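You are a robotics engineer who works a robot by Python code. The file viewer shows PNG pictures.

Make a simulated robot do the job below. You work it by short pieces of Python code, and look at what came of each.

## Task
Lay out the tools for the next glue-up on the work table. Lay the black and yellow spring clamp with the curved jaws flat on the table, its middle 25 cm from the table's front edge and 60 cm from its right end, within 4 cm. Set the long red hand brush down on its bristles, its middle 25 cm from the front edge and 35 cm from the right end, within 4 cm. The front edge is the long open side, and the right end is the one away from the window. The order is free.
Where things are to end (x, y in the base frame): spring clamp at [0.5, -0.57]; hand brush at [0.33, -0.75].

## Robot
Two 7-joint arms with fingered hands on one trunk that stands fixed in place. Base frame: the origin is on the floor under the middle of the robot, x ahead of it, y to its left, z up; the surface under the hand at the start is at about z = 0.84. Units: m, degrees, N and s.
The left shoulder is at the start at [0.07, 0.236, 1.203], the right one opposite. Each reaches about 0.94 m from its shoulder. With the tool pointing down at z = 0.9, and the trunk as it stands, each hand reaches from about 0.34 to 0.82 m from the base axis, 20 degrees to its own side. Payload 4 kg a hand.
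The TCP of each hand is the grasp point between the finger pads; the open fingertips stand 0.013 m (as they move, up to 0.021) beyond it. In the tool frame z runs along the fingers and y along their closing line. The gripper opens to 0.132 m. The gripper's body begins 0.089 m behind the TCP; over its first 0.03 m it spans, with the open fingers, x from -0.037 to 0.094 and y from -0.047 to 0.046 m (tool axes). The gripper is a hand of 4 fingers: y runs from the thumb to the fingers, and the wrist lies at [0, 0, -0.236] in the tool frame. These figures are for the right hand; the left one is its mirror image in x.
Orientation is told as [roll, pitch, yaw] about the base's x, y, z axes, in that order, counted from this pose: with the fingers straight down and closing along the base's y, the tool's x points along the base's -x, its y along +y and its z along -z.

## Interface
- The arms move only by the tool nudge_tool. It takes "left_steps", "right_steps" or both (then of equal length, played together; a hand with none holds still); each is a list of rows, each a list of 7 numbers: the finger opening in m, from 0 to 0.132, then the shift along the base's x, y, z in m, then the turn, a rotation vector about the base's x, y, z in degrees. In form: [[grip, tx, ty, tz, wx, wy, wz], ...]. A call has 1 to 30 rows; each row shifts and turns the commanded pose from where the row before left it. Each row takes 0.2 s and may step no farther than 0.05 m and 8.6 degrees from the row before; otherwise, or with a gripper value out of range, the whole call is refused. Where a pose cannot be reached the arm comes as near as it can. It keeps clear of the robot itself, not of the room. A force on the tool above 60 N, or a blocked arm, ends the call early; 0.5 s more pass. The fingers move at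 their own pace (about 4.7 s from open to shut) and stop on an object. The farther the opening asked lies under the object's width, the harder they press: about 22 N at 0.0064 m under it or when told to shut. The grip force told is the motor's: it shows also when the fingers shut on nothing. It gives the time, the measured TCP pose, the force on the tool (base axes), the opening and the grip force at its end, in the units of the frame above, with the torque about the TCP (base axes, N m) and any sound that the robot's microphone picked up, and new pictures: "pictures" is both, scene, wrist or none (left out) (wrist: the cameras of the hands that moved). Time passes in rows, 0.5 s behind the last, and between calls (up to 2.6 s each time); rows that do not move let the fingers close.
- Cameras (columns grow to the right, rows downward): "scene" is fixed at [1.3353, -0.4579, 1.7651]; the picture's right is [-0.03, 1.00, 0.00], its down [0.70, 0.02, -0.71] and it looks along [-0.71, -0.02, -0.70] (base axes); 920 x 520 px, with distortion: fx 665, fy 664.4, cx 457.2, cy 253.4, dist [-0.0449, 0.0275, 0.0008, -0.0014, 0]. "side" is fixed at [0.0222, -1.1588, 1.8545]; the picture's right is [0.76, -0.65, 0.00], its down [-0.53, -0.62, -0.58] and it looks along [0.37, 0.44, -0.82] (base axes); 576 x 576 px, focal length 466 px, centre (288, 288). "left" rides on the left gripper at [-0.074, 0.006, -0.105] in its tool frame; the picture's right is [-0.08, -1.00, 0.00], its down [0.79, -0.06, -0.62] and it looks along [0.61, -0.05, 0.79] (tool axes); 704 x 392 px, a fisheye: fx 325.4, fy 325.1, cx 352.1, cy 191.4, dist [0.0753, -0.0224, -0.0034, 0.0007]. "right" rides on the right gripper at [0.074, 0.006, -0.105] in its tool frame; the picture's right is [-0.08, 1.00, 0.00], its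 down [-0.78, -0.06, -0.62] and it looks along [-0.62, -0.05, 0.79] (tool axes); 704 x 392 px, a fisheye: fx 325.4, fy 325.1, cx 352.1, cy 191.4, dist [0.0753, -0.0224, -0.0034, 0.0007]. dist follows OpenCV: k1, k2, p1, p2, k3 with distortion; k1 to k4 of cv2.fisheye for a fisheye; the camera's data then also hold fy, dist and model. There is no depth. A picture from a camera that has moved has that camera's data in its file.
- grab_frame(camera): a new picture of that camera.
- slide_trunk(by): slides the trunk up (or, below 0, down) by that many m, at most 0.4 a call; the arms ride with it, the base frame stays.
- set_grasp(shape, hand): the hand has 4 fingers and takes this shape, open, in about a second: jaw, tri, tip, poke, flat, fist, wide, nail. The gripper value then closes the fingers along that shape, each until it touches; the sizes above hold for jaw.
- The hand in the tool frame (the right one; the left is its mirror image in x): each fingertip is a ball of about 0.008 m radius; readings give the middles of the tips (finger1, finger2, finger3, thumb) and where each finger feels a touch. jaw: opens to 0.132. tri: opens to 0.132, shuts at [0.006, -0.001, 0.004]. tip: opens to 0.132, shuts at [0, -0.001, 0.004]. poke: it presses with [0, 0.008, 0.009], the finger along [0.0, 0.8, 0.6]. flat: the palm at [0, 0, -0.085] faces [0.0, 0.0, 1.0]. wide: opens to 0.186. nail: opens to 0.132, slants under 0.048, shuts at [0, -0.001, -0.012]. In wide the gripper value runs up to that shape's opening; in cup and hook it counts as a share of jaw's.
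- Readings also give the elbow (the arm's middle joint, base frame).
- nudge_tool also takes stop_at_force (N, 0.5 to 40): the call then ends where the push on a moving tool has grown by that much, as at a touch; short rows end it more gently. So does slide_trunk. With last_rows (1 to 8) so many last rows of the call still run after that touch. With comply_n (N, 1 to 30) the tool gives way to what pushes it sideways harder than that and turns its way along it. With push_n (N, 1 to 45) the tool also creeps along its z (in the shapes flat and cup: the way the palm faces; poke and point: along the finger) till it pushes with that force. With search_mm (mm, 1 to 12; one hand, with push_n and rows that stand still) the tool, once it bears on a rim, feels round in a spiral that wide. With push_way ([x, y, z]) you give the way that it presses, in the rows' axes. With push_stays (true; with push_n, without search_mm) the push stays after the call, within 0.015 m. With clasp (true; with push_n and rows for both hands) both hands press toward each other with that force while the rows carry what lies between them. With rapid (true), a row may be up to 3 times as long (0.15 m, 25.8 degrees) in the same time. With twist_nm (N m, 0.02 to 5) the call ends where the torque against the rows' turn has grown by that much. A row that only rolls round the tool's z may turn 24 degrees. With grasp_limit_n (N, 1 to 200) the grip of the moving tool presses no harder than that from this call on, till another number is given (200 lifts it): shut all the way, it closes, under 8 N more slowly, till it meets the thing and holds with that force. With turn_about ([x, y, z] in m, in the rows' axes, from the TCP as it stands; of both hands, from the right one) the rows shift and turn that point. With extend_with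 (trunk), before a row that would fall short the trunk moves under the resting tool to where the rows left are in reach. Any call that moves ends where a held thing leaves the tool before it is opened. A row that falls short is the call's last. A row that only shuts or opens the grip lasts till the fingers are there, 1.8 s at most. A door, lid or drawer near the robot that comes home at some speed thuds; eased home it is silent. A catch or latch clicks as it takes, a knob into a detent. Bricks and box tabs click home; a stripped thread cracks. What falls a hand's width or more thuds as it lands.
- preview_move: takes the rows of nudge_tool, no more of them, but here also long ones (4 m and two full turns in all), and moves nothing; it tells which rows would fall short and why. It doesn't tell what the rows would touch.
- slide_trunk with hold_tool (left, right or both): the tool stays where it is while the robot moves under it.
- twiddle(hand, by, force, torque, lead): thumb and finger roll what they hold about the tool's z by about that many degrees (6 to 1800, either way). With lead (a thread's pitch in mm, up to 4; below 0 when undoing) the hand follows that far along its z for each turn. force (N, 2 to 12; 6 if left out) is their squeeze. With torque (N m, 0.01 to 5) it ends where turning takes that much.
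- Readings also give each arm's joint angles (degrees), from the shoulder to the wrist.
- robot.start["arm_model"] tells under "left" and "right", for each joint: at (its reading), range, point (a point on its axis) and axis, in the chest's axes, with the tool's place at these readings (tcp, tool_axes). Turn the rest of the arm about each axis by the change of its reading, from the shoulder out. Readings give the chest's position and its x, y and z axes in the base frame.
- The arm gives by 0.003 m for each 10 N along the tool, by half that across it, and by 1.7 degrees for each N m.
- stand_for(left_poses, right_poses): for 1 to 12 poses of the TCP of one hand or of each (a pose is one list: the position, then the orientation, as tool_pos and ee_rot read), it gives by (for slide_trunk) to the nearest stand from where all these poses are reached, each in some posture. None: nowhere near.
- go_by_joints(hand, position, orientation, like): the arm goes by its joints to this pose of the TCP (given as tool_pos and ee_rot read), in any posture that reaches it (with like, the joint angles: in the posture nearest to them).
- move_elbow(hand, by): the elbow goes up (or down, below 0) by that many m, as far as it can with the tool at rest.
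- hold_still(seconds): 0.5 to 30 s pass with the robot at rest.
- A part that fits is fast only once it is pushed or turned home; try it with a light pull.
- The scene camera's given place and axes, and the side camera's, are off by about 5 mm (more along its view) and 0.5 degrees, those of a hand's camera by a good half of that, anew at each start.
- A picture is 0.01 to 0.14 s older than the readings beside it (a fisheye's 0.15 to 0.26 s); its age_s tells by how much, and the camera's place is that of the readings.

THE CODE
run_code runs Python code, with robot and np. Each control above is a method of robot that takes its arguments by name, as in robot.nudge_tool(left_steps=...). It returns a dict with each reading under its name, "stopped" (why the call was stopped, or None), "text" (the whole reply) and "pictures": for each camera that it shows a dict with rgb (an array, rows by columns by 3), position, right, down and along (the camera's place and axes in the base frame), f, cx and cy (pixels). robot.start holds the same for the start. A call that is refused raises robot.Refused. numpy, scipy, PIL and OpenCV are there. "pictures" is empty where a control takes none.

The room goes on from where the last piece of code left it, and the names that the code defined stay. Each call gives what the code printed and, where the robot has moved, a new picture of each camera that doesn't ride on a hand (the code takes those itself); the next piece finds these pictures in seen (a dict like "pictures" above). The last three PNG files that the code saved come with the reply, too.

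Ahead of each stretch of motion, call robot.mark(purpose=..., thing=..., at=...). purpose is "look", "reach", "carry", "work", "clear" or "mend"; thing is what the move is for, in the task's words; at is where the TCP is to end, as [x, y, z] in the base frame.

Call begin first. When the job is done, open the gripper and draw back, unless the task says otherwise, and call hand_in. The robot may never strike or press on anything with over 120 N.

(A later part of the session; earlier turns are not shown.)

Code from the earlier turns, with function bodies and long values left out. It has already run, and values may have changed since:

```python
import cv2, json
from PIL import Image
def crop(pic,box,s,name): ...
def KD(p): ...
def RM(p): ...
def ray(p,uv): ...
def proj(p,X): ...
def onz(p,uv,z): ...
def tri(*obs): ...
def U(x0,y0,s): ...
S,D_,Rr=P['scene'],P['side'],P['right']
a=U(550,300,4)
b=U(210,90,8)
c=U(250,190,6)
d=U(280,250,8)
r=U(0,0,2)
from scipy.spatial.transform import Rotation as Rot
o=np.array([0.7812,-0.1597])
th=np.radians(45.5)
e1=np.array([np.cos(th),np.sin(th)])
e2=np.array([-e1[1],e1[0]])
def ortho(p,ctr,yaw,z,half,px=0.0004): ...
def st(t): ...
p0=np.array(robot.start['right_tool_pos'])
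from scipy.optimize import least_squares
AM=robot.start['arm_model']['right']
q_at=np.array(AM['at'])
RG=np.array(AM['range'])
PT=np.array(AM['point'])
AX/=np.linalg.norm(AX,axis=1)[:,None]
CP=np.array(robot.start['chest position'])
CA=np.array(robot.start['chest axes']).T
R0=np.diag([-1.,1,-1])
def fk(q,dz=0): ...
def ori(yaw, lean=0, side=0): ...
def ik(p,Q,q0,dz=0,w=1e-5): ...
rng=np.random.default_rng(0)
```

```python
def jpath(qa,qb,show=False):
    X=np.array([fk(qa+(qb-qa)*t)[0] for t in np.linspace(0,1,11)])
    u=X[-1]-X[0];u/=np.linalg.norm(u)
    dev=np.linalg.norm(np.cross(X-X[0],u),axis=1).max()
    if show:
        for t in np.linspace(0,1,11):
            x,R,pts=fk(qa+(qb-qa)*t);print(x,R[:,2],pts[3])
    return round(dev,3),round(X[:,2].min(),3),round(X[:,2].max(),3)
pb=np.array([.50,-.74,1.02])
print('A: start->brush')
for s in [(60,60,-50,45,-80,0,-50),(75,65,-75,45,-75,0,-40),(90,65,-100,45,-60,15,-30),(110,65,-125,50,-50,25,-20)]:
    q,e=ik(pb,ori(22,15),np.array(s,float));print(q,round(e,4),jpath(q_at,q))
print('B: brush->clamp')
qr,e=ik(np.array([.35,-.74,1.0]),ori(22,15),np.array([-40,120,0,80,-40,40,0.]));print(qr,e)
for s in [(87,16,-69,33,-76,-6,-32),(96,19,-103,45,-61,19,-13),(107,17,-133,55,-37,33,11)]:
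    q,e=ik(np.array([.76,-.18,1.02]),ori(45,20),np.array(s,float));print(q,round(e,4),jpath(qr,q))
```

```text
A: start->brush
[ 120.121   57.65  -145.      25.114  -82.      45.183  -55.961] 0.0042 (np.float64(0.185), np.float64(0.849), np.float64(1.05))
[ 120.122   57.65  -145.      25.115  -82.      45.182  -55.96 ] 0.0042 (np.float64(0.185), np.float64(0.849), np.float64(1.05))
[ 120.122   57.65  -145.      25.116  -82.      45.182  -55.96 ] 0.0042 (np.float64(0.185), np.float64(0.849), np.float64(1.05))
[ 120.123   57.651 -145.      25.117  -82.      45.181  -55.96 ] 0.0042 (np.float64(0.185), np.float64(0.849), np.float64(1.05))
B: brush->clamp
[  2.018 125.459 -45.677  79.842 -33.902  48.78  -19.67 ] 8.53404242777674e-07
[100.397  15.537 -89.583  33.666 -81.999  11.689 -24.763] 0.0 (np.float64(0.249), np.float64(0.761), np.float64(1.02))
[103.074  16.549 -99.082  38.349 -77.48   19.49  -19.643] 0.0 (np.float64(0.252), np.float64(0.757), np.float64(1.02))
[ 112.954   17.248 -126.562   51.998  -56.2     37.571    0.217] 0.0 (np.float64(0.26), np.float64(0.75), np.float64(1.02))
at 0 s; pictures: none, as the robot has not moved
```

```python
Q0=Rot.from_euler('xyz',robot.start['right_ee_rot'],degrees=True)
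def legs(p,Q,W,g=.08):
    rows=[]
    for x,R in W:
        x=np.array(x,float);rows.append([g,*(x-p),*(R*Q.inv()).as_rotvec(degrees=True)]);p,Q=x,R
    return [[float(v) for v in r_] for r_ in rows]
for lb in (10,15,20):
  for lc in (20,25):
    W=[([.51,-.745,.98],ori(22,lb)),([.525,-.745,.905],ori(22,lb)),([.515,-.745,.94],ori(22,lb)),([.36,-.74,.94],ori(22,lb)),([.355,-.74,.905],ori(22,lb)),([.34,-.74,1.0],ori(22,lb)),([.765,-.175,1.01],ori(45,lc)),([.783,-.158,.94],ori(45,lc)),([.765,-.175,1.0],ori(45,lc)),([.5,-.57,.94],ori(45,lc)),([.5,-.57,.86],ori(45,lc))]
    o_=robot.preview_move(right_steps=legs(p0,Q0,W));print(lb,lc,st(o_['text']))
print({k:v for k,v in o_.items() if k!='pictures'})
```

```text
10 20 right hand would fall short: row 7, 8, 9, 10 (row 7: joint 1, 2 at its end (1 is at the shoulder); short by 0.089 m and 3.0 degrees; another posture of the arm reaches the last pose; with extend_with the robot looks for a place from which the rows are in reach)
10 25 right hand would fall short: row 7, 8, 9, 10 (row 7: joint 1, 2 at its end (1 is at the shoulder); short by 0.061 m and 2.0 degrees; another posture of the arm reaches the last pose; with extend_with the robot looks for a place from which the rows are in reach)
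15 20 right hand would fall short: row 7, 8, 9, 10 (row 7: joint 1, 2 at its end (1 is at the shoulder); short by 0.084 m and 3.0 degrees; another posture of the arm reaches the last pose; with extend_with the robot looks for a place from which the rows are in reach)
15 25 right hand would fall short: row 7, 8, 9, 10 (row 7: joint 1, 2 at its end (1 is at the shoulder); short by 0.06 m and 2.0 degrees; another posture of the arm reaches the last pose; with extend_with the robot looks for a place from which the rows are in reach)
20 20 right hand would fall short: row 7, 8, 9, 10 (row 7: joint 1, 2 at its end (1 is at the shoulder); short by 0.082 m and 3.0 degrees; another posture of the arm reaches the last pose; with extend_with the robot looks for a place from which the rows are in reach)
20 25 right hand would fall short: row 7, 8, 9, 10 (row 7: joint 1, 2 at its end (1 is at the shoulder); short by 0.057 m and 2.0 degrees; another posture of the arm reaches the last pose; with extend_with the robot looks for a place from which the rows are in reach)
{'stopped': None, 'text': 'right hand would fall short: row 7, 8, 9, 10 (row 7: joint 1, 2 at its end (1 is at the shoulder); short by 0.057 m and 2.0 degrees; another posture of the arm reaches the last pose; with extend_with the robot looks for a place from which the rows are in reach)\nright fingertips at the last pose, as now bent (base frame): [[0.432, -0.529, 0.845], [0.447, -0.515, 0.855], [0.462, -0.5, 0.865], [0.552, -0.621, 0.856]]', 'right hand would fall short': 'row 7, 8, 9, 10 (row 7: joint 1, 2 at its end (1 is at the shoulder); short by 0.057 m and 2.0 degrees; another posture of the arm reaches the last pose; with extend_with the robot looks for a place from which the rows are in reach)', 'right fingertips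 at the last pose, as now bent (base frame)': [[0.432, -0.529, 0.845], [0.447, -0.515, 0.855], [0.462, -0.5, 0.865], [0.552, -0.621, 0.856]]}
at 0 s; pictures: scene, side
```

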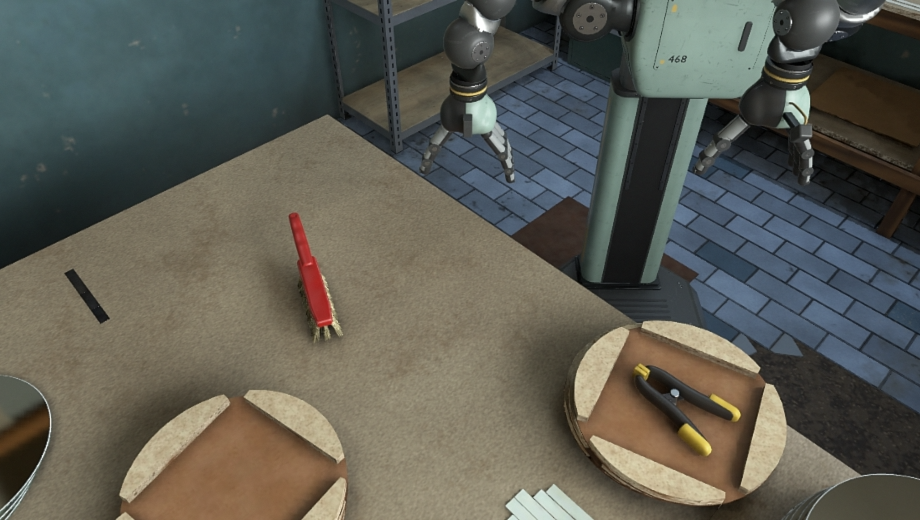

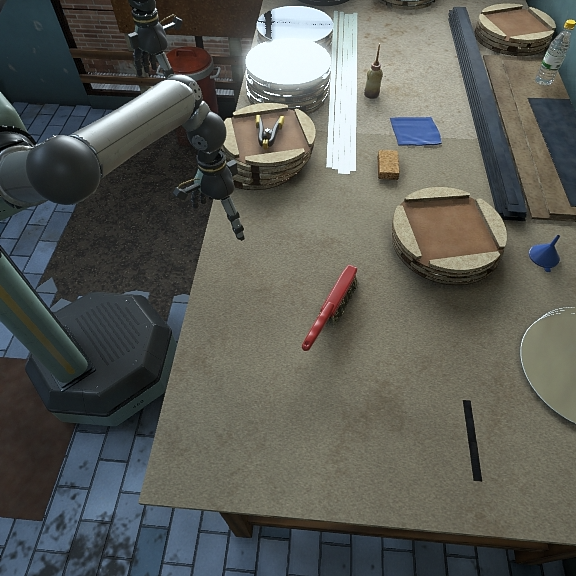

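```python
from scipy.spatial.transform import Slerp
from math import comb
cur={'p':p0.copy(),'Q':Q0}
def curve(ctrl,Q1,g,n,rot_end=1.0,rot_start=0.0):
    C=np.array([cur['p']]+[np.array(x,float) for x in ctrl]);m=len(C)-1
    tt=np.linspace(0,1,400);B=sum(comb(m,k)*(tt**k*(1-tt)**(m-k))[:,None]*C[k] for k in range(m+1))
    L=np.r_[0,np.cumsum(np.linalg.norm(np.diff(B,axis=0),axis=1))]
    s=(1-np.cos(np.pi*np.linspace(0,1,n+1)))/2
    X=np.stack([np.interp(s*L[-1],L,B[:,k]) for k in range(3)],1)
    rv=(Q1*cur['Q'].inv()).as_rotvec(degrees=True);sr=np.clip((s-rot_start)/(rot_end-rot_start),0,1)
    return [[float(v) for v in [g,*(X[i+1]-X[i]),*(rv*(sr[i+1]-sr[i]))]] for i in range(n)]
def show(o):
    print('stopped:',o['stopped']);print('\n'.join(l for l in o['text'].split('\n') if not l.startswith('left_') and not l.startswith('chest axes')))
def sync(o):
    cur['p']=np.array(o['right_tool_pos']);cur['Q']=Rot.from_euler('xyz',o['right_ee_rot'],degrees=True)
def run(rows,**k):
    global last
    o=robot.nudge_tool(right_steps=rows,**k);last=o
    if o['stopped']: sync(o)
    else:
        for r_ in rows:
            cur['p']=cur['p']+np.array(r_[1:4]);cur['Q']=Rot.from_rotvec(r_[4:],degrees=True)*cur['Q']
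    show(o);return o
Qb=ori(21.8,10);pre=np.array([.520,-.7475,.962])
rows=curve([[.47,-.68,1.05],[.511,-.751,1.03],pre],Qb,.07,14,rot_end=.85)
pv=robot.preview_move(right_steps=rows);print(pv['text'])
if 'fall short: row' not in pv['text']:
    robot.mark(purpose='reach',thing='long red hand brush',at=[.529,-.744,.905])
    show(robot.set_grasp(shape='tri',hand='right'))
    o=run(rows,pictures='wrist')
    W1=robot.grab_frame(camera='right')['pictures']['right'];crop(W1,(0,0,704,392),2,'a.png')
```

```text
every row is in reach
right fingertips at the last pose, as now bent (base frame): [[0.47, -0.685, 0.953], [0.491, -0.677, 0.957], [0.512, -0.669, 0.961], [0.546, -0.816, 0.958]]
stopped: None
time: 0.9
right_tool_pos: [0.3939, -0.464, 1.0486]
right_ee_rot: [0.1, 0.1, 0.1]
right_force: [-0.5, -0.2, -1.0]
right_ft_torque: [0.01, -0.01, 0.01]
right_grip_width: 0.132
right_gripper_force: 0.1
right_shape: tri
right_fingertips: [[0.024, 0.074, 0.0052], [0.0001, 0.074, 0.005], [-0.0223, 0.1008, -0.01], [0.0003, -0.0758, 0.0036]]
right_joint angles: [-1.7, 122.3, 6.2, 117.0, -77.4, 30.2, 32.7]
right_elbow: [0.1103, -0.5248, 1.3923]
trunk travel left (down, up): [-0.682, 0.258]
chest position: [0.0033, -0.0026, 1.2034]
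stopped: None
time: 4.9
right_tool_pos: [0.5185, -0.7484, 0.962]
right_ee_rot: [-0.1, -10.0, 21.6]
right_force: [-0.3, -0.3, 0.0]
right_ft_torque: [0.01, -0.01, -0.01]
right_grip_width: 0.0697
right_gripper_force: 0.1
right_shape: tri
right_fingertips: [[0.0231, 0.0434, 0.0051], [0.0, 0.0431, 0.0056], [-0.0222, 0.1024, -0.0119], [0.0004, -0.0434, 0.004]]
right_joint angles: [-52.5, 126.6, -1.6, 45.4, -37.8, 59.1, -14.5]
right_elbow: [0.2542, -0.5134, 1.306]
right joints allow a turn about the tool's z of: [210.0, -240.0]
trunk travel left (down, up): [-0.682, 0.258]
chest position: [0.0039, -0.0024, 1.2036]
at 5 s; pictures: scene, side, a.png
```

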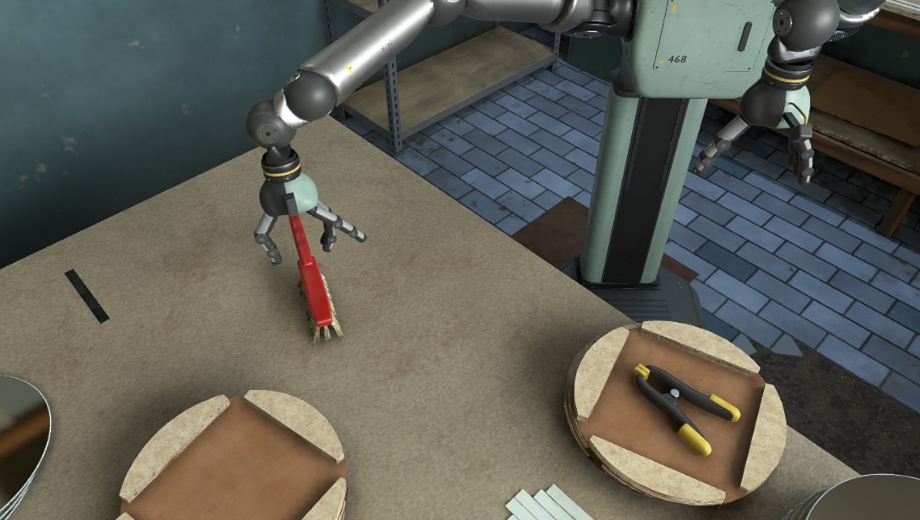

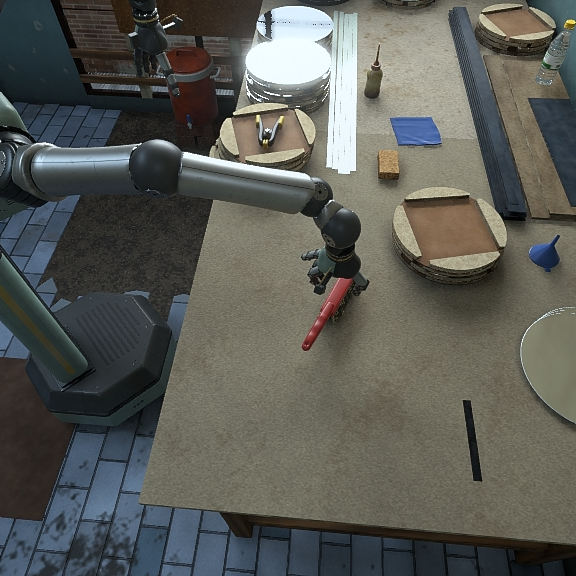

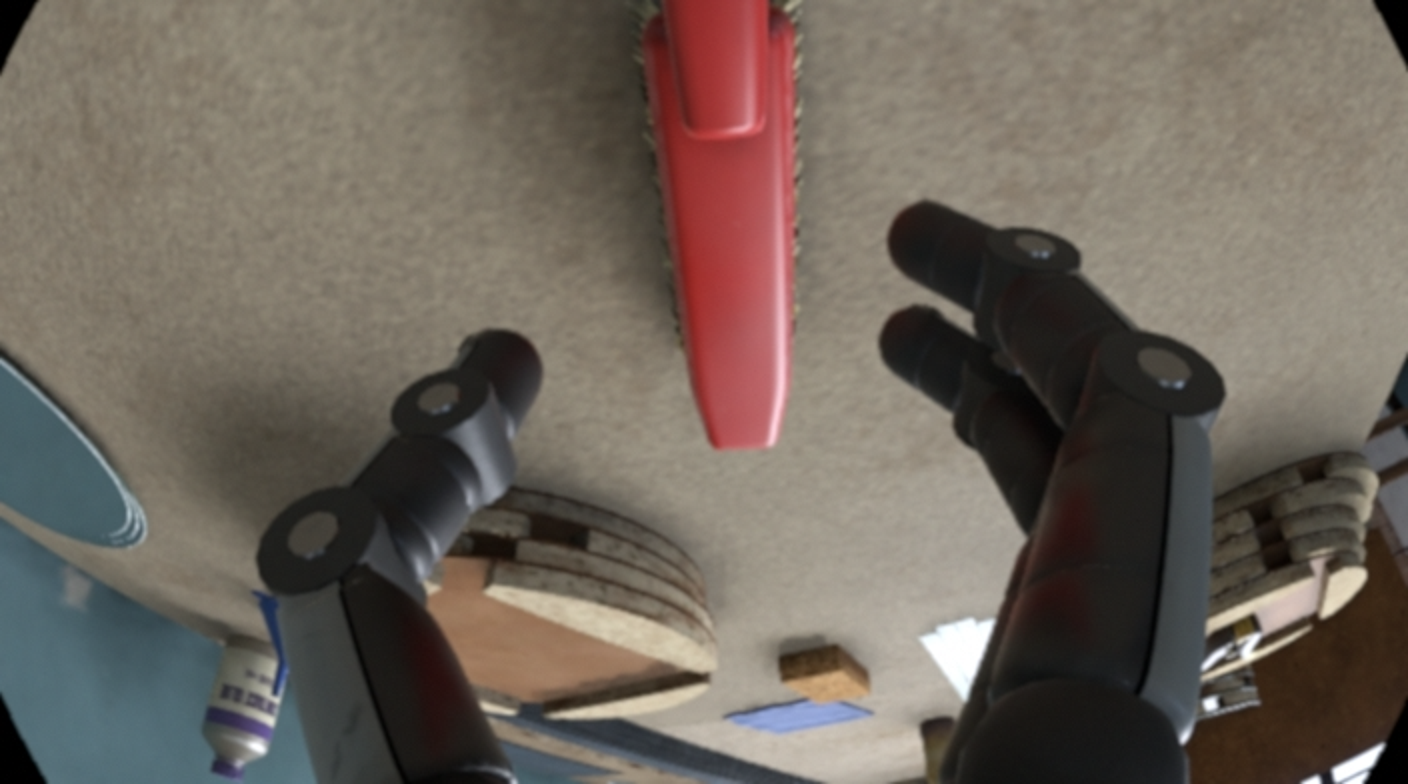

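```python
np.set_printoptions(precision=4)
print('handle front',tri((S,c(348,443)),(D_,d(410,425)),(Rr,r(222,402)),(W1,r(724,133))), tri((Rr,r(222,402)),(W1,r(724,133))))
print('fl',tri((S,c(403,795)),(D_,d(613,143)),(W1,r(712,447))))
print('fr',tri((S,c(490,775)),(D_,d(553,120)),(W1,r(776,445))))
o=np.array([0.5033,-0.7542]);th=np.radians(21.8);e1=np.array([np.cos(th),np.sin(th)]);e2=np.array([-e1[1],e1[0]])
for uv in [(644,45),(796,35),(668,220),(795,220),(690,360),(791,360),(712,447),(776,445)]:
    X=onz(W1,r(*uv),.898);print(uv,X,round((X[:2]-o)@e1,4),round((X[:2]-o)@e2,4))
# side face of the head in the first wrist picture
for uv in [(228,343),(214,352),(290,412),(275,424),(275,302),(325,355)]:
    oo,dd=ray(Rr,r(*uv));off=.0165 if uv not in[(275,302),(325,355)] else .025
    t=(off-(oo[:2]-o)@e2)/(dd[:2]@e2);X=oo+t*dd;print(uv,X,(X[:2]-o)@e1)
crop(Rr,(80,130,180,250),8,'a.png')
```

```text
handle front (array([ 0.5017, -0.7522,  0.9087]), [0.005, 0.0016, 0.0006, 0.0059]) (array([ 0.4975, -0.748 ,  0.9126]), [0.0014, 0.0014])
fl (array([ 0.6315, -0.7124,  0.9005]), [0.005, 0.0012, 0.0044])
fr (array([ 0.6232, -0.6903,  0.9002]), [0.0042, 0.0019, 0.006])
(644, 45) [ 0.4855 -0.7712  0.898 ] -0.0228 -0.0091
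(796, 35) [ 0.4724 -0.7377  0.898 ] -0.0226 0.0268
(668, 220) [ 0.533  -0.7523  0.898 ] 0.0283 -0.0092
(795, 220) [ 0.5224 -0.7179  0.898 ] 0.0312 0.0266
(690, 360) [ 0.586  -0.7303  0.898 ] 0.0856 -0.0086
(791, 360) [ 0.576 -0.697  0.898] 0.0888 0.0261
(712, 447) [ 0.6317 -0.7079  0.898 ] 0.1364 -0.0047
(776, 445) [ 0.6233 -0.6835  0.898 ] 0.1377 0.021
(228, 343) [ 0.476  -0.7473  0.887 ] -0.02276992043145689
(214, 352) [ 0.4736 -0.7483  0.8993] -0.0254325075622249
(290, 412) [ 0.5282 -0.7265  0.8887] 0.033389452231355254
(275, 424) [ 0.5249 -0.7278  0.9034] 0.029824170343012577
(275, 302) [ 0.4761 -0.7382  0.8439] -0.019312943039977663
(325, 355) [ 0.5202 -0.7205  0.8416] 0.028183369482539074
at 5 s; pictures: a.png
```

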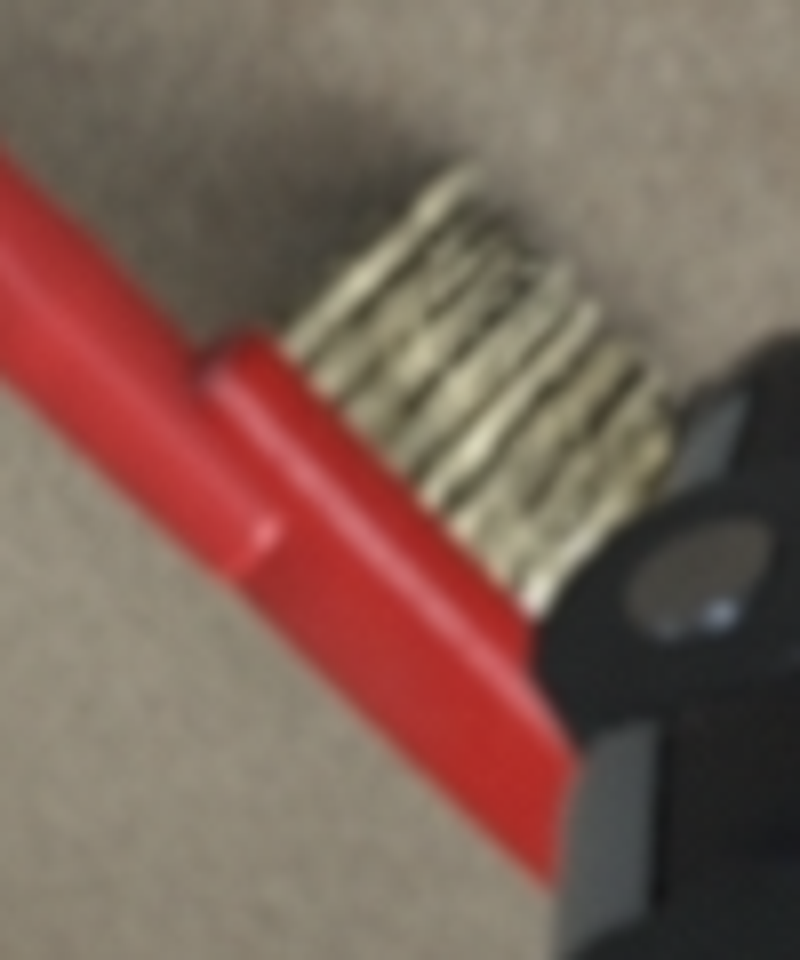

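```python
def tips(o):
    R=Rot.from_euler('xyz',o['right_ee_rot'],degrees=True).as_matrix()@R0
    return np.array(o['right_tool_pos'])+np.array(o['right_fingertips'])@R.T
def over(p,X,box,s,name,rad=.008):
    im=np.array(Image.fromarray(p['rgb']).crop(box).resize(((box[2]-box[0])*s,(box[3]-box[1])*s),Image.BICUBIC))
    for x,u in zip(X,proj(p,X)):
        rr=p['f']*rad/np.linalg.norm(x-p['position'])*s
        cv2.circle(im,(int((u[0]+.5-box[0])*s),int((u[1]+.5-box[1])*s)),int(rr),(0,255,0),1)
    Image.fromarray(im).save(name)
T=tips(last);print(T)
over(W1,T,(200,60,540,240),4,'a.png');over(seen['scene'],T,(240,190,390,290),8,'b.png');over(seen['side'],T,(285,230,385,310),10,'c.png')
```

```text
[[ 0.4822 -0.7161  0.9529]
 [ 0.5036 -0.708   0.9564]
 [ 0.4992 -0.6459  0.9774]
 [ 0.5347 -0.7887  0.9581]]
at 5 s; pictures: a.png, b.png, c.png
```

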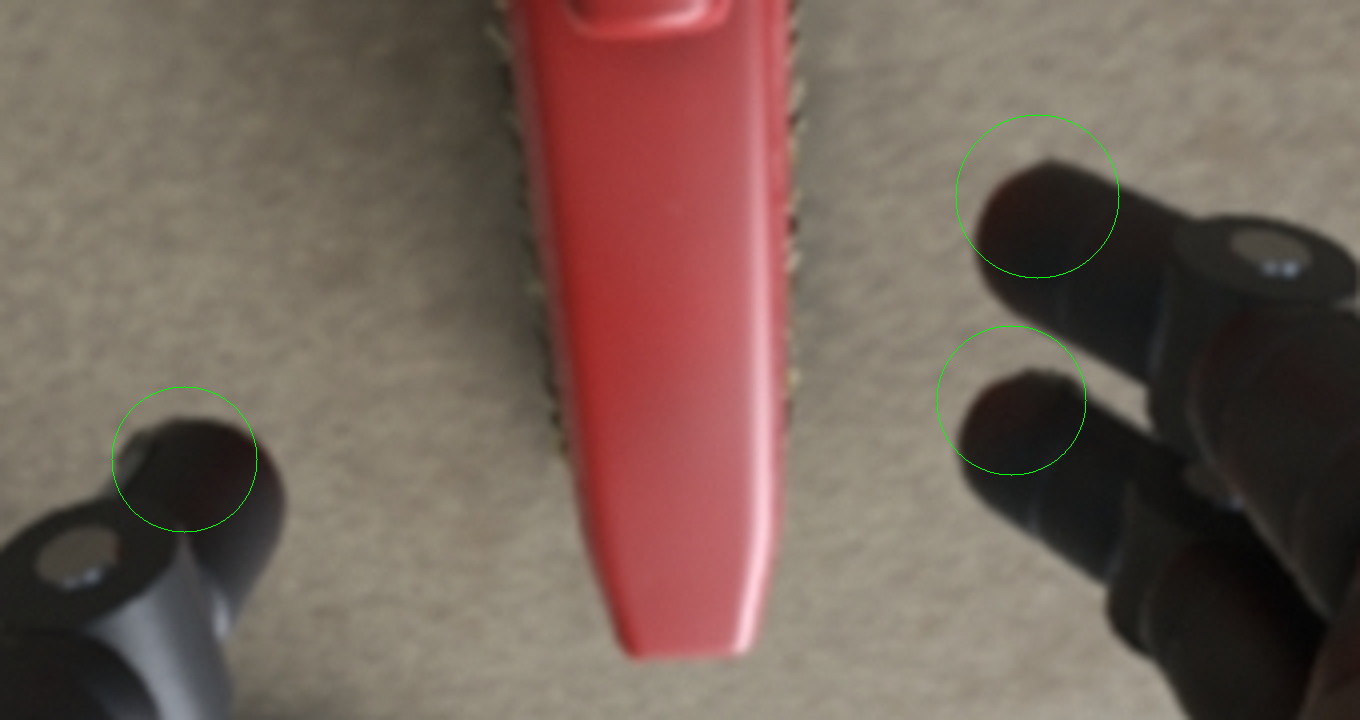

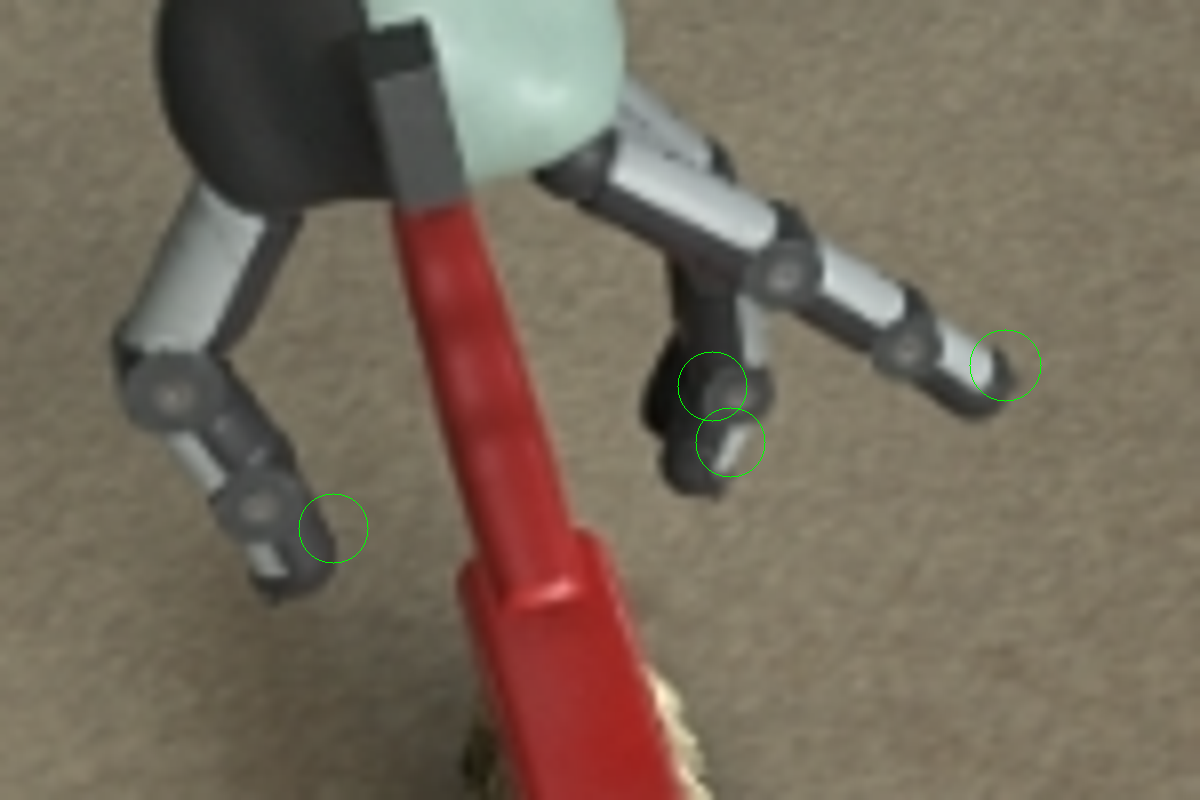

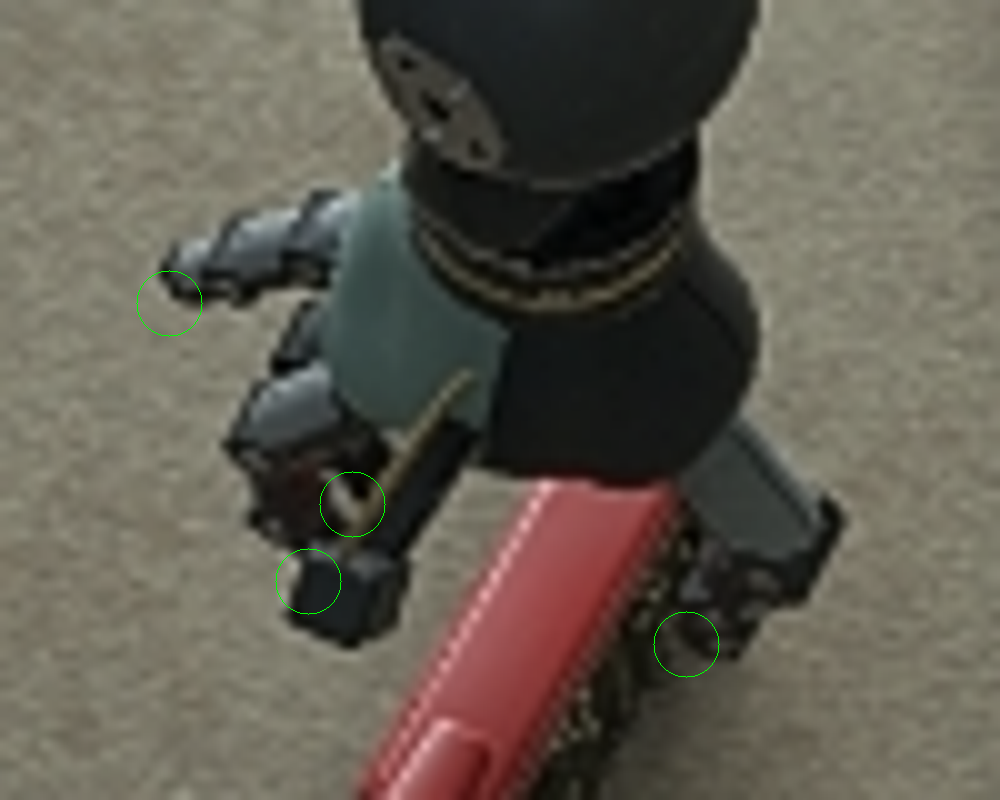

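```python
oS=np.array([-4.2,3.5]);oD=np.array([2.6,-2.5]);oW=np.array([6.5,10.])
def corrW(p,frac=.7):
    q=dict(p);q['position']=p['position']-frac*.135/325*(oW[0]*p['right']+oW[1]*p['down']);q['cx']=p['cx']+(1-frac)*oW[0];q['cy']=p['cy']+(1-frac)*oW[1];return q
def corr(p,o):
    q=dict(p);q['cx']=p['cx']+o[0];q['cy']=p['cy']+o[1];return q
S2,D2,W2,R2=corr(S,oS),corr(D_,oD),corrW(W1),corrW(Rr)
def sl(X): return X,round((X[:2]-o)@e1,4),round((X[:2]-o)@e2,4)
for obs in [((S2,c(348,443)),(D2,d(410,425)),(R2,r(222,402)),(W2,r(724,133))),((S2,c(403,795)),(D2,d(613,143)),(W2,r(712,447))),((S2,c(490,775)),(D2,d(553,120)),(W2,r(776,445))),((S2,c(261,153)),(D2,d(212,750)),(R2,r(64,232))),((S2,a(498,371)),(D2,b(459,320))),((S2,(328,114.5)),(D2,(140,502))),((S2,(105,321)),(D2,(467,401)))]:
    X,e=tri(*obs);print(sl(X),e)
for uv in [(668,220),(795,220)]: print(sl(onz(W2,r(*uv),.898)))
for uv in [(228,343),(214,352),(290,412),(275,424),(275,302),(325,355)]:
    oo,dd=ray(R2,r(*uv));off=.005+(.0175 if uv not in[(275,302),(325,355)] else .025)
    t=(off-(oo[:2]-o)@e2)/(dd[:2]@e2);X=oo+t*dd;print(uv,sl(X))
```

```text
(array([ 0.4941, -0.752 ,  0.9083]), np.float64(-0.0078), np.float64(0.0055)) [0.0012, 0.0006, 0.0011, 0.0004]
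(array([ 0.6232, -0.7126,  0.8984]), np.float64(0.1268), np.float64(-0.006)) [0.0004, 0.0011, 0.0014]
(array([ 0.6153, -0.6904,  0.8978]), np.float64(0.1277), np.float64(0.0177)) [0.0015, 0.0015, 0.0007]
(array([ 0.3716, -0.8008,  0.9164]), np.float64(-0.1396), np.float64(0.0057)) [0.0007, 0.0008, 0.0008]
(array([ 0.7727, -0.1529,  0.9347]), np.float64(0.4735), np.float64(0.4582)) [0.0039, 0.0039]
(array([-0.0907, -0.8234,  0.8466]), np.float64(-0.5772), np.float64(0.1563)) [0.003, 0.003]
(array([ 0.5839, -1.1174,  0.8367]), np.float64(-0.06), np.float64(-0.3672)) [0.0008, 0.0008]
(array([ 0.5286, -0.7565,  0.898 ]), np.float64(0.0226), np.float64(-0.0115))
(array([ 0.5183, -0.7229,  0.898 ]), np.float64(0.0255), np.float64(0.0235))
(228, 343) (array([ 0.4666, -0.7446,  0.8899]), np.float64(-0.0305), np.float64(0.0225))
(214, 352) (array([ 0.4643, -0.7456,  0.9019]), np.float64(-0.033), np.float64(0.0225))
(290, 412) (array([ 0.5176, -0.7242,  0.8912]), np.float64(0.0244), np.float64(0.0225))
(275, 424) (array([ 0.5145, -0.7255,  0.9057]), np.float64(0.0211), np.float64(0.0225))
(275, 302) (array([ 0.4668, -0.7365,  0.8468]), np.float64(-0.0273), np.float64(0.03))
(325, 355) (array([ 0.51  , -0.7192,  0.8444]), np.float64(0.0192), np.float64(0.03))
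at 5 s; pictures: none, as the robot has not moved
```

```python
gb=np.array([.5225,-.7398,.8992])
rows=curve([[.520,-.741,.94],gb],Qb,.054,6)
pv=robot.preview_move(right_steps=rows);print(pv['text'])
if 'fall short: row' not in pv['text']:
    robot.mark(purpose='reach',thing='long red hand brush',at=gb.tolist())
    ob=run(rows+[[0,0,0,0,0,0,0]],grasp_limit_n=15,pictures='wrist')
    W3=robot.grab_frame(camera='right')['pictures']['right'];crop(W3,(0,0,704,392),2,'a.png')
    crop(robot.grab_frame(camera='scene')['pictures']['scene'],(240,190,390,360),6,'b.png')
```

```text
every row is in reach
right fingertips at the last pose, as now bent (base frame): [[0.484, -0.707, 0.89], [0.505, -0.698, 0.894], [0.501, -0.636, 0.915], [0.537, -0.779, 0.895]]
stopped: None
time: 8.0
right_tool_pos: [0.5195, -0.7371, 0.8972]
right_ee_rot: [-0.1, -10.0, 21.6]
right_force: [0.1, -0.1, -1.1]
right_ft_torque: [0.0, 0.0, 0.01]
right_grip_width: 0.0316
right_gripper_force: 14.8
right_shape: tri
right_fingertips: [[0.0233, 0.0226, 0.0047], [0.0, 0.0228, 0.0043], [-0.0227, 0.0912, -0.0033], [-0.0004, -0.025, 0.0029]]
right_touch: [[0.0228, 0.0167, 0.0058], [0.0, 0.0178, 0.0041], -, [-0.0003, -0.0178, 0.0041]]
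right_joint angles: [-58.1, 123.7, 3.5, 48.7, -33.6, 52.4, -11.4]
right_elbow: [0.2515, -0.5225, 1.2782]
right joints allow a turn about the tool's z of: [200.0, -220.0]
trunk travel left (down, up): [-0.682, 0.258]
chest position: [0.004, -0.0027, 1.2036]
at 8 s; pictures: scene, side, a.png, b.png
```

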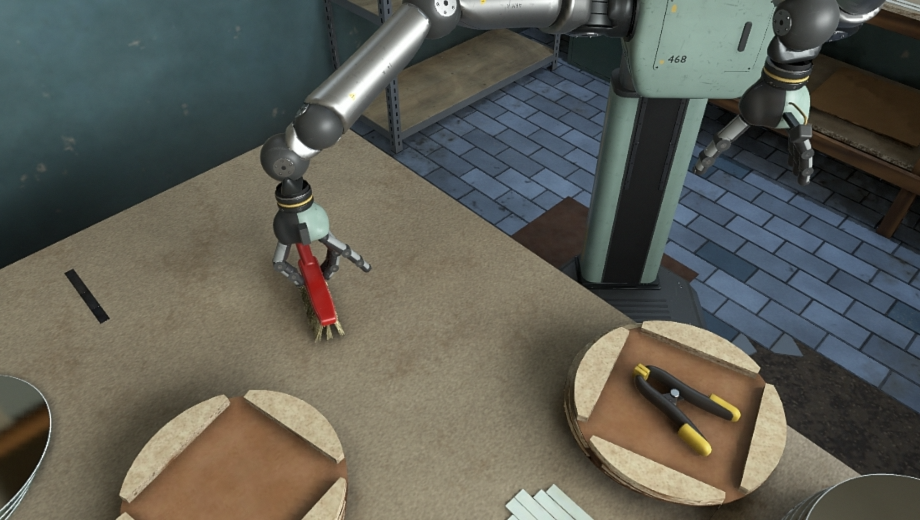

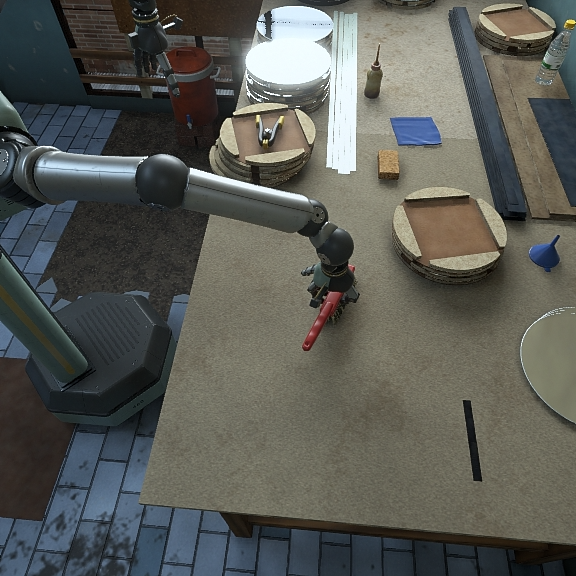

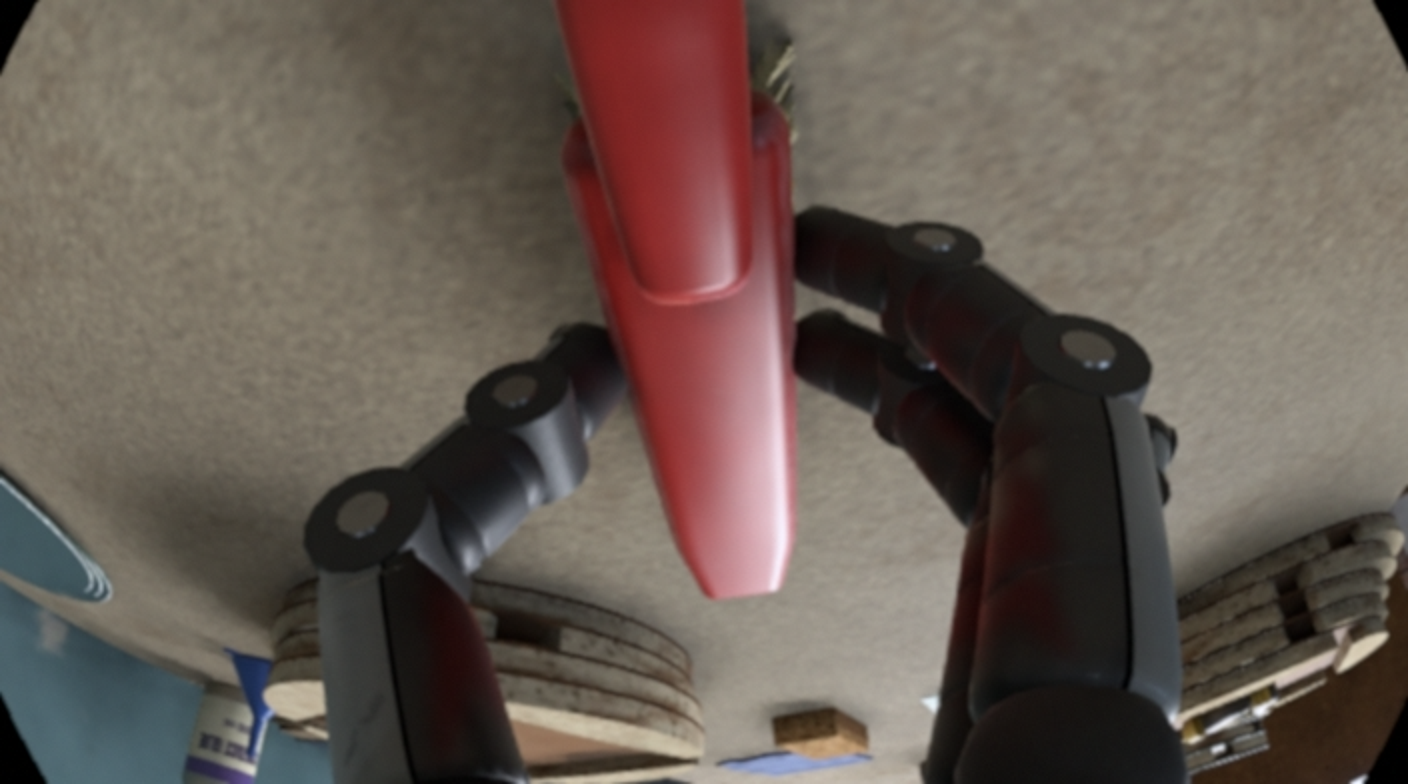

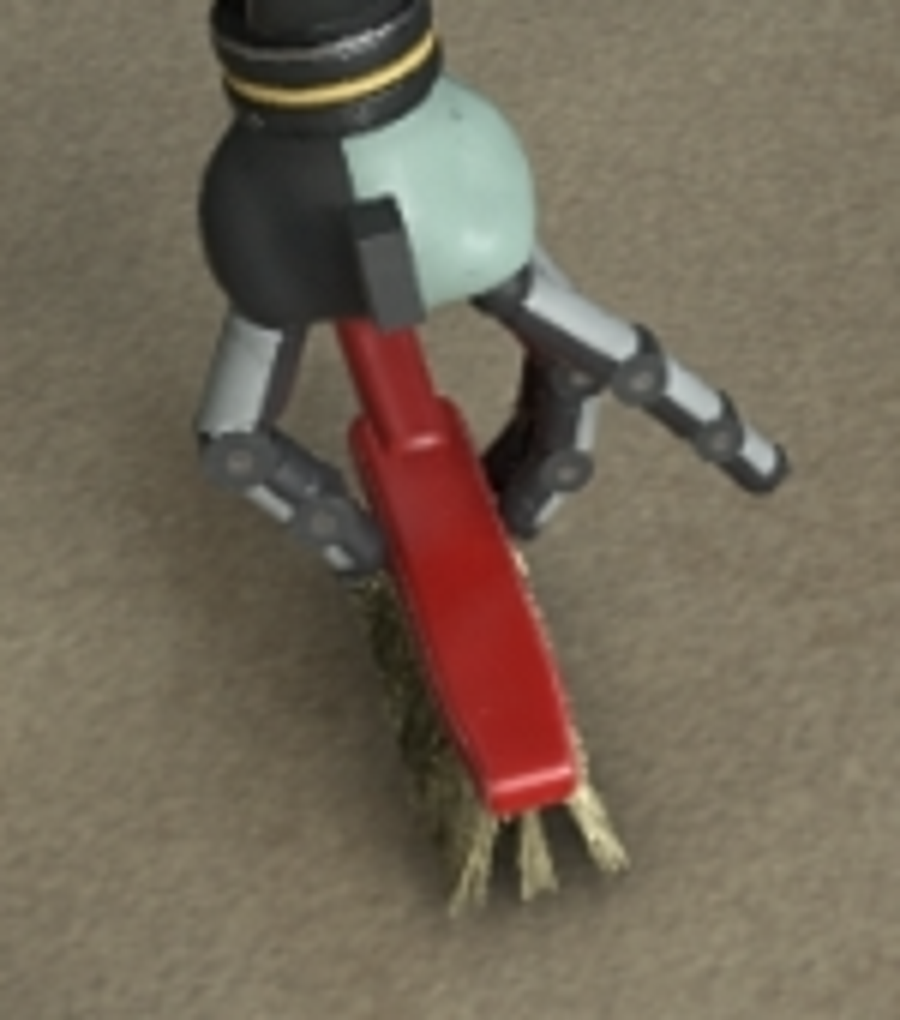

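```python
t=np.radians(24);tb=np.array([.332+.033*np.cos(t),-.75+.033*np.sin(t),0])
dlt=tb-np.array(ob['right_tool_pos']);dlt[2]=0
end=cur['p']+dlt+[0,0,.008]
rows=curve([cur['p']+[-.005,0,.06],end+[0,0,.05],end],Qb,0,13)
pv=robot.preview_move(right_steps=rows);print(pv['text'])
if 'fall short: row' not in pv['text']:
    robot.mark(purpose='carry',thing='long red hand brush',at=[float(tb[0]),float(tb[1]),.897])
    o2=run(rows,pictures='wrist')
    W4=robot.grab_frame(camera='right')['pictures']['right'];crop(W4,(0,0,704,392),2,'a.png')
```

```text
every row is in reach
right fingertips at the last pose, as now bent (base frame): [[0.334, -0.725, 0.898], [0.355, -0.716, 0.902], [0.349, -0.644, 0.915], [0.373, -0.761, 0.904]]
stopped: None
time: 11.1
right_tool_pos: [0.362, -0.7366, 0.9083]
right_ee_rot: [-0.1, -10.0, 21.6]
right_force: [-0.4, -0.2, -2.1]
right_ft_torque: [-0.02, -0.02, -0.02]
right_grip_width: 0.0313
right_gripper_force: 14.6
right_shape: tri
right_fingertips: [[0.0233, 0.0226, 0.0047], [0.0, 0.0228, 0.0043], [-0.0232, 0.0788, 0.0038], [-0.0004, -0.025, 0.0029]]
right_touch: [[0.0234, 0.0161, 0.0048], [0.0006, 0.0185, 0.0049], -, [-0.0001, -0.0179, 0.0041]]
right_joint angles: [-0.4, 112.1, -34.7, 76.9, -49.9, 34.1, -28.3]
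right_elbow: [0.0952, -0.5638, 1.3169]
right joints allow a turn about the tool's z of: [220.0, -220.0]
trunk travel left (down, up): [-0.682, 0.258]
chest position: [0.0034, -0.0033, 1.2036]
at 11 s; pictures: scene, side, a.png
```

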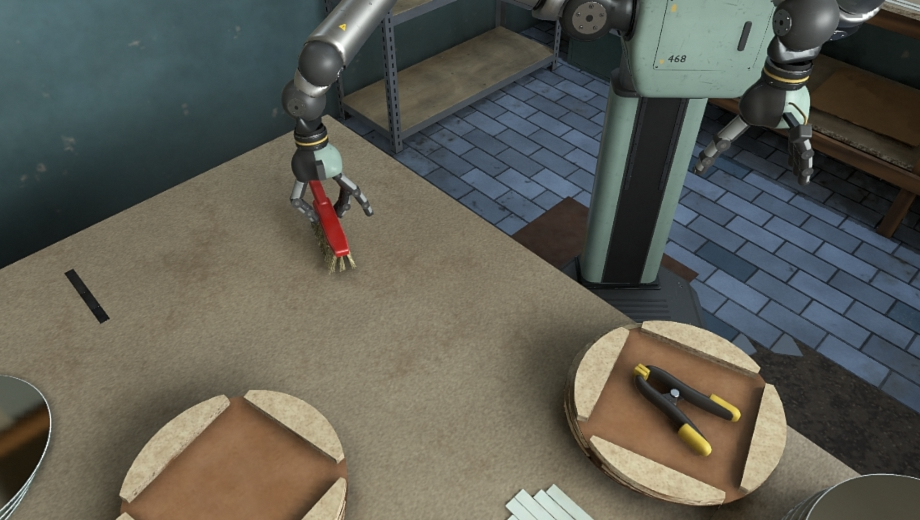

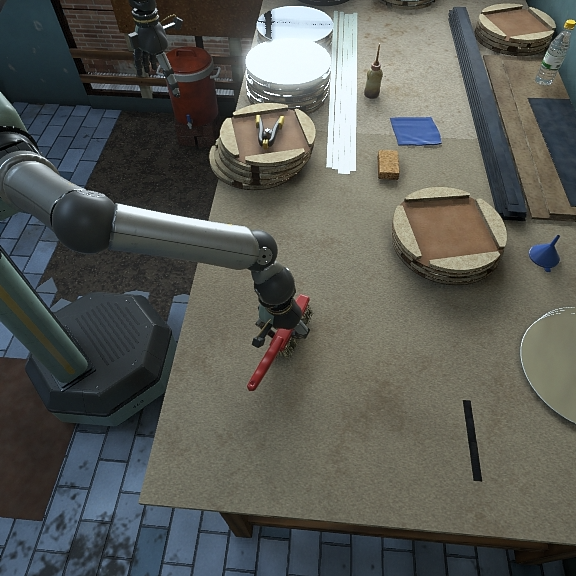

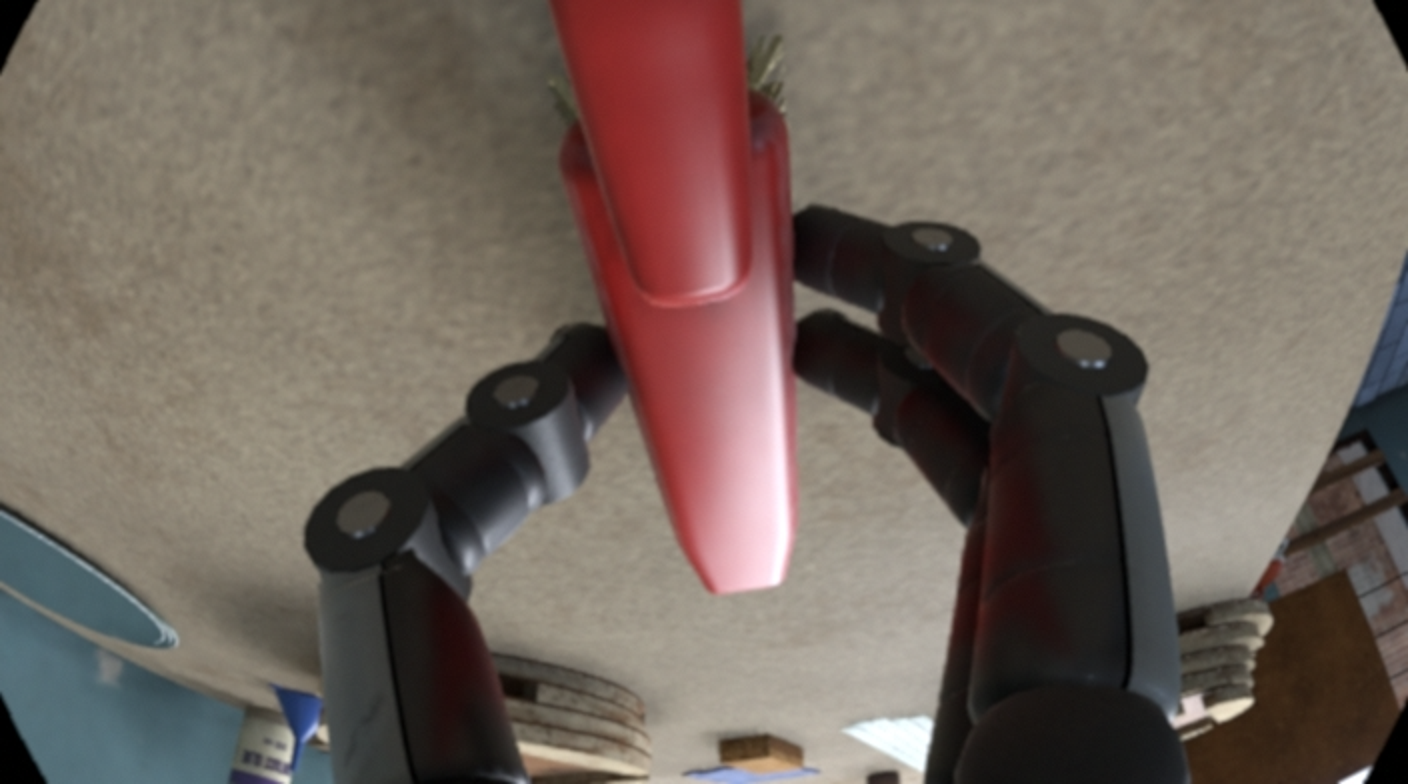

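```python
o3=run([[0,0,0,-.004,0,0,0]]*2+[[0,0,0,-.002,0,0,0]]*3,stop_at_force=2,pictures='wrist')
W4=robot.grab_frame(camera='right')['pictures']['right'];crop(W4,(0,0,704,392),2,'a.png')
crop(robot.grab_frame(camera='scene')['pictures']['scene'],(260,130,410,300),6,'b.png')
```

```text
stopped: stopped in row 4 (right hand): the force on the tool changed by as much as was asked; the commanded pose now lies on the row's line, as far along as the tool got
time: 12.4
right_tool_pos: [0.3626, -0.7377, 0.8987]
right_ee_rot: [0.0, -10.0, 21.6]
right_force: [0.5, -0.2, -1.8]
right_ft_torque: [0.02, -0.04, -0.01]
right_grip_width: 0.0313
right_gripper_force: 14.9
right_shape: tri
right_fingertips: [[0.0233, 0.0226, 0.0047], [0.0, 0.0228, 0.0043], [-0.0232, 0.0788, 0.0038], [-0.0004, -0.025, 0.0029]]
right_touch: [[0.0229, 0.0161, 0.0052], [-0.0003, 0.0175, 0.0051], -, [0.0006, -0.018, 0.0037]]
right_joint angles: [-1.3, 111.1, -34.3, 76.4, -49.4, 33.5, -28.4]
right_elbow: [0.0986, -0.5632, 1.3123]
right joints allow a turn about the tool's z of: [220.0, -220.0]
trunk travel left (down, up): [-0.683, 0.257]
chest position: [0.0033, -0.0032, 1.2036]
stopped in row 4 (right hand): the force on the tool changed by as much as was asked; the commanded pose now lies on the row's line, as far along as the tool got
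at 12 s; pictures: scene, side, a.png, b.png
```

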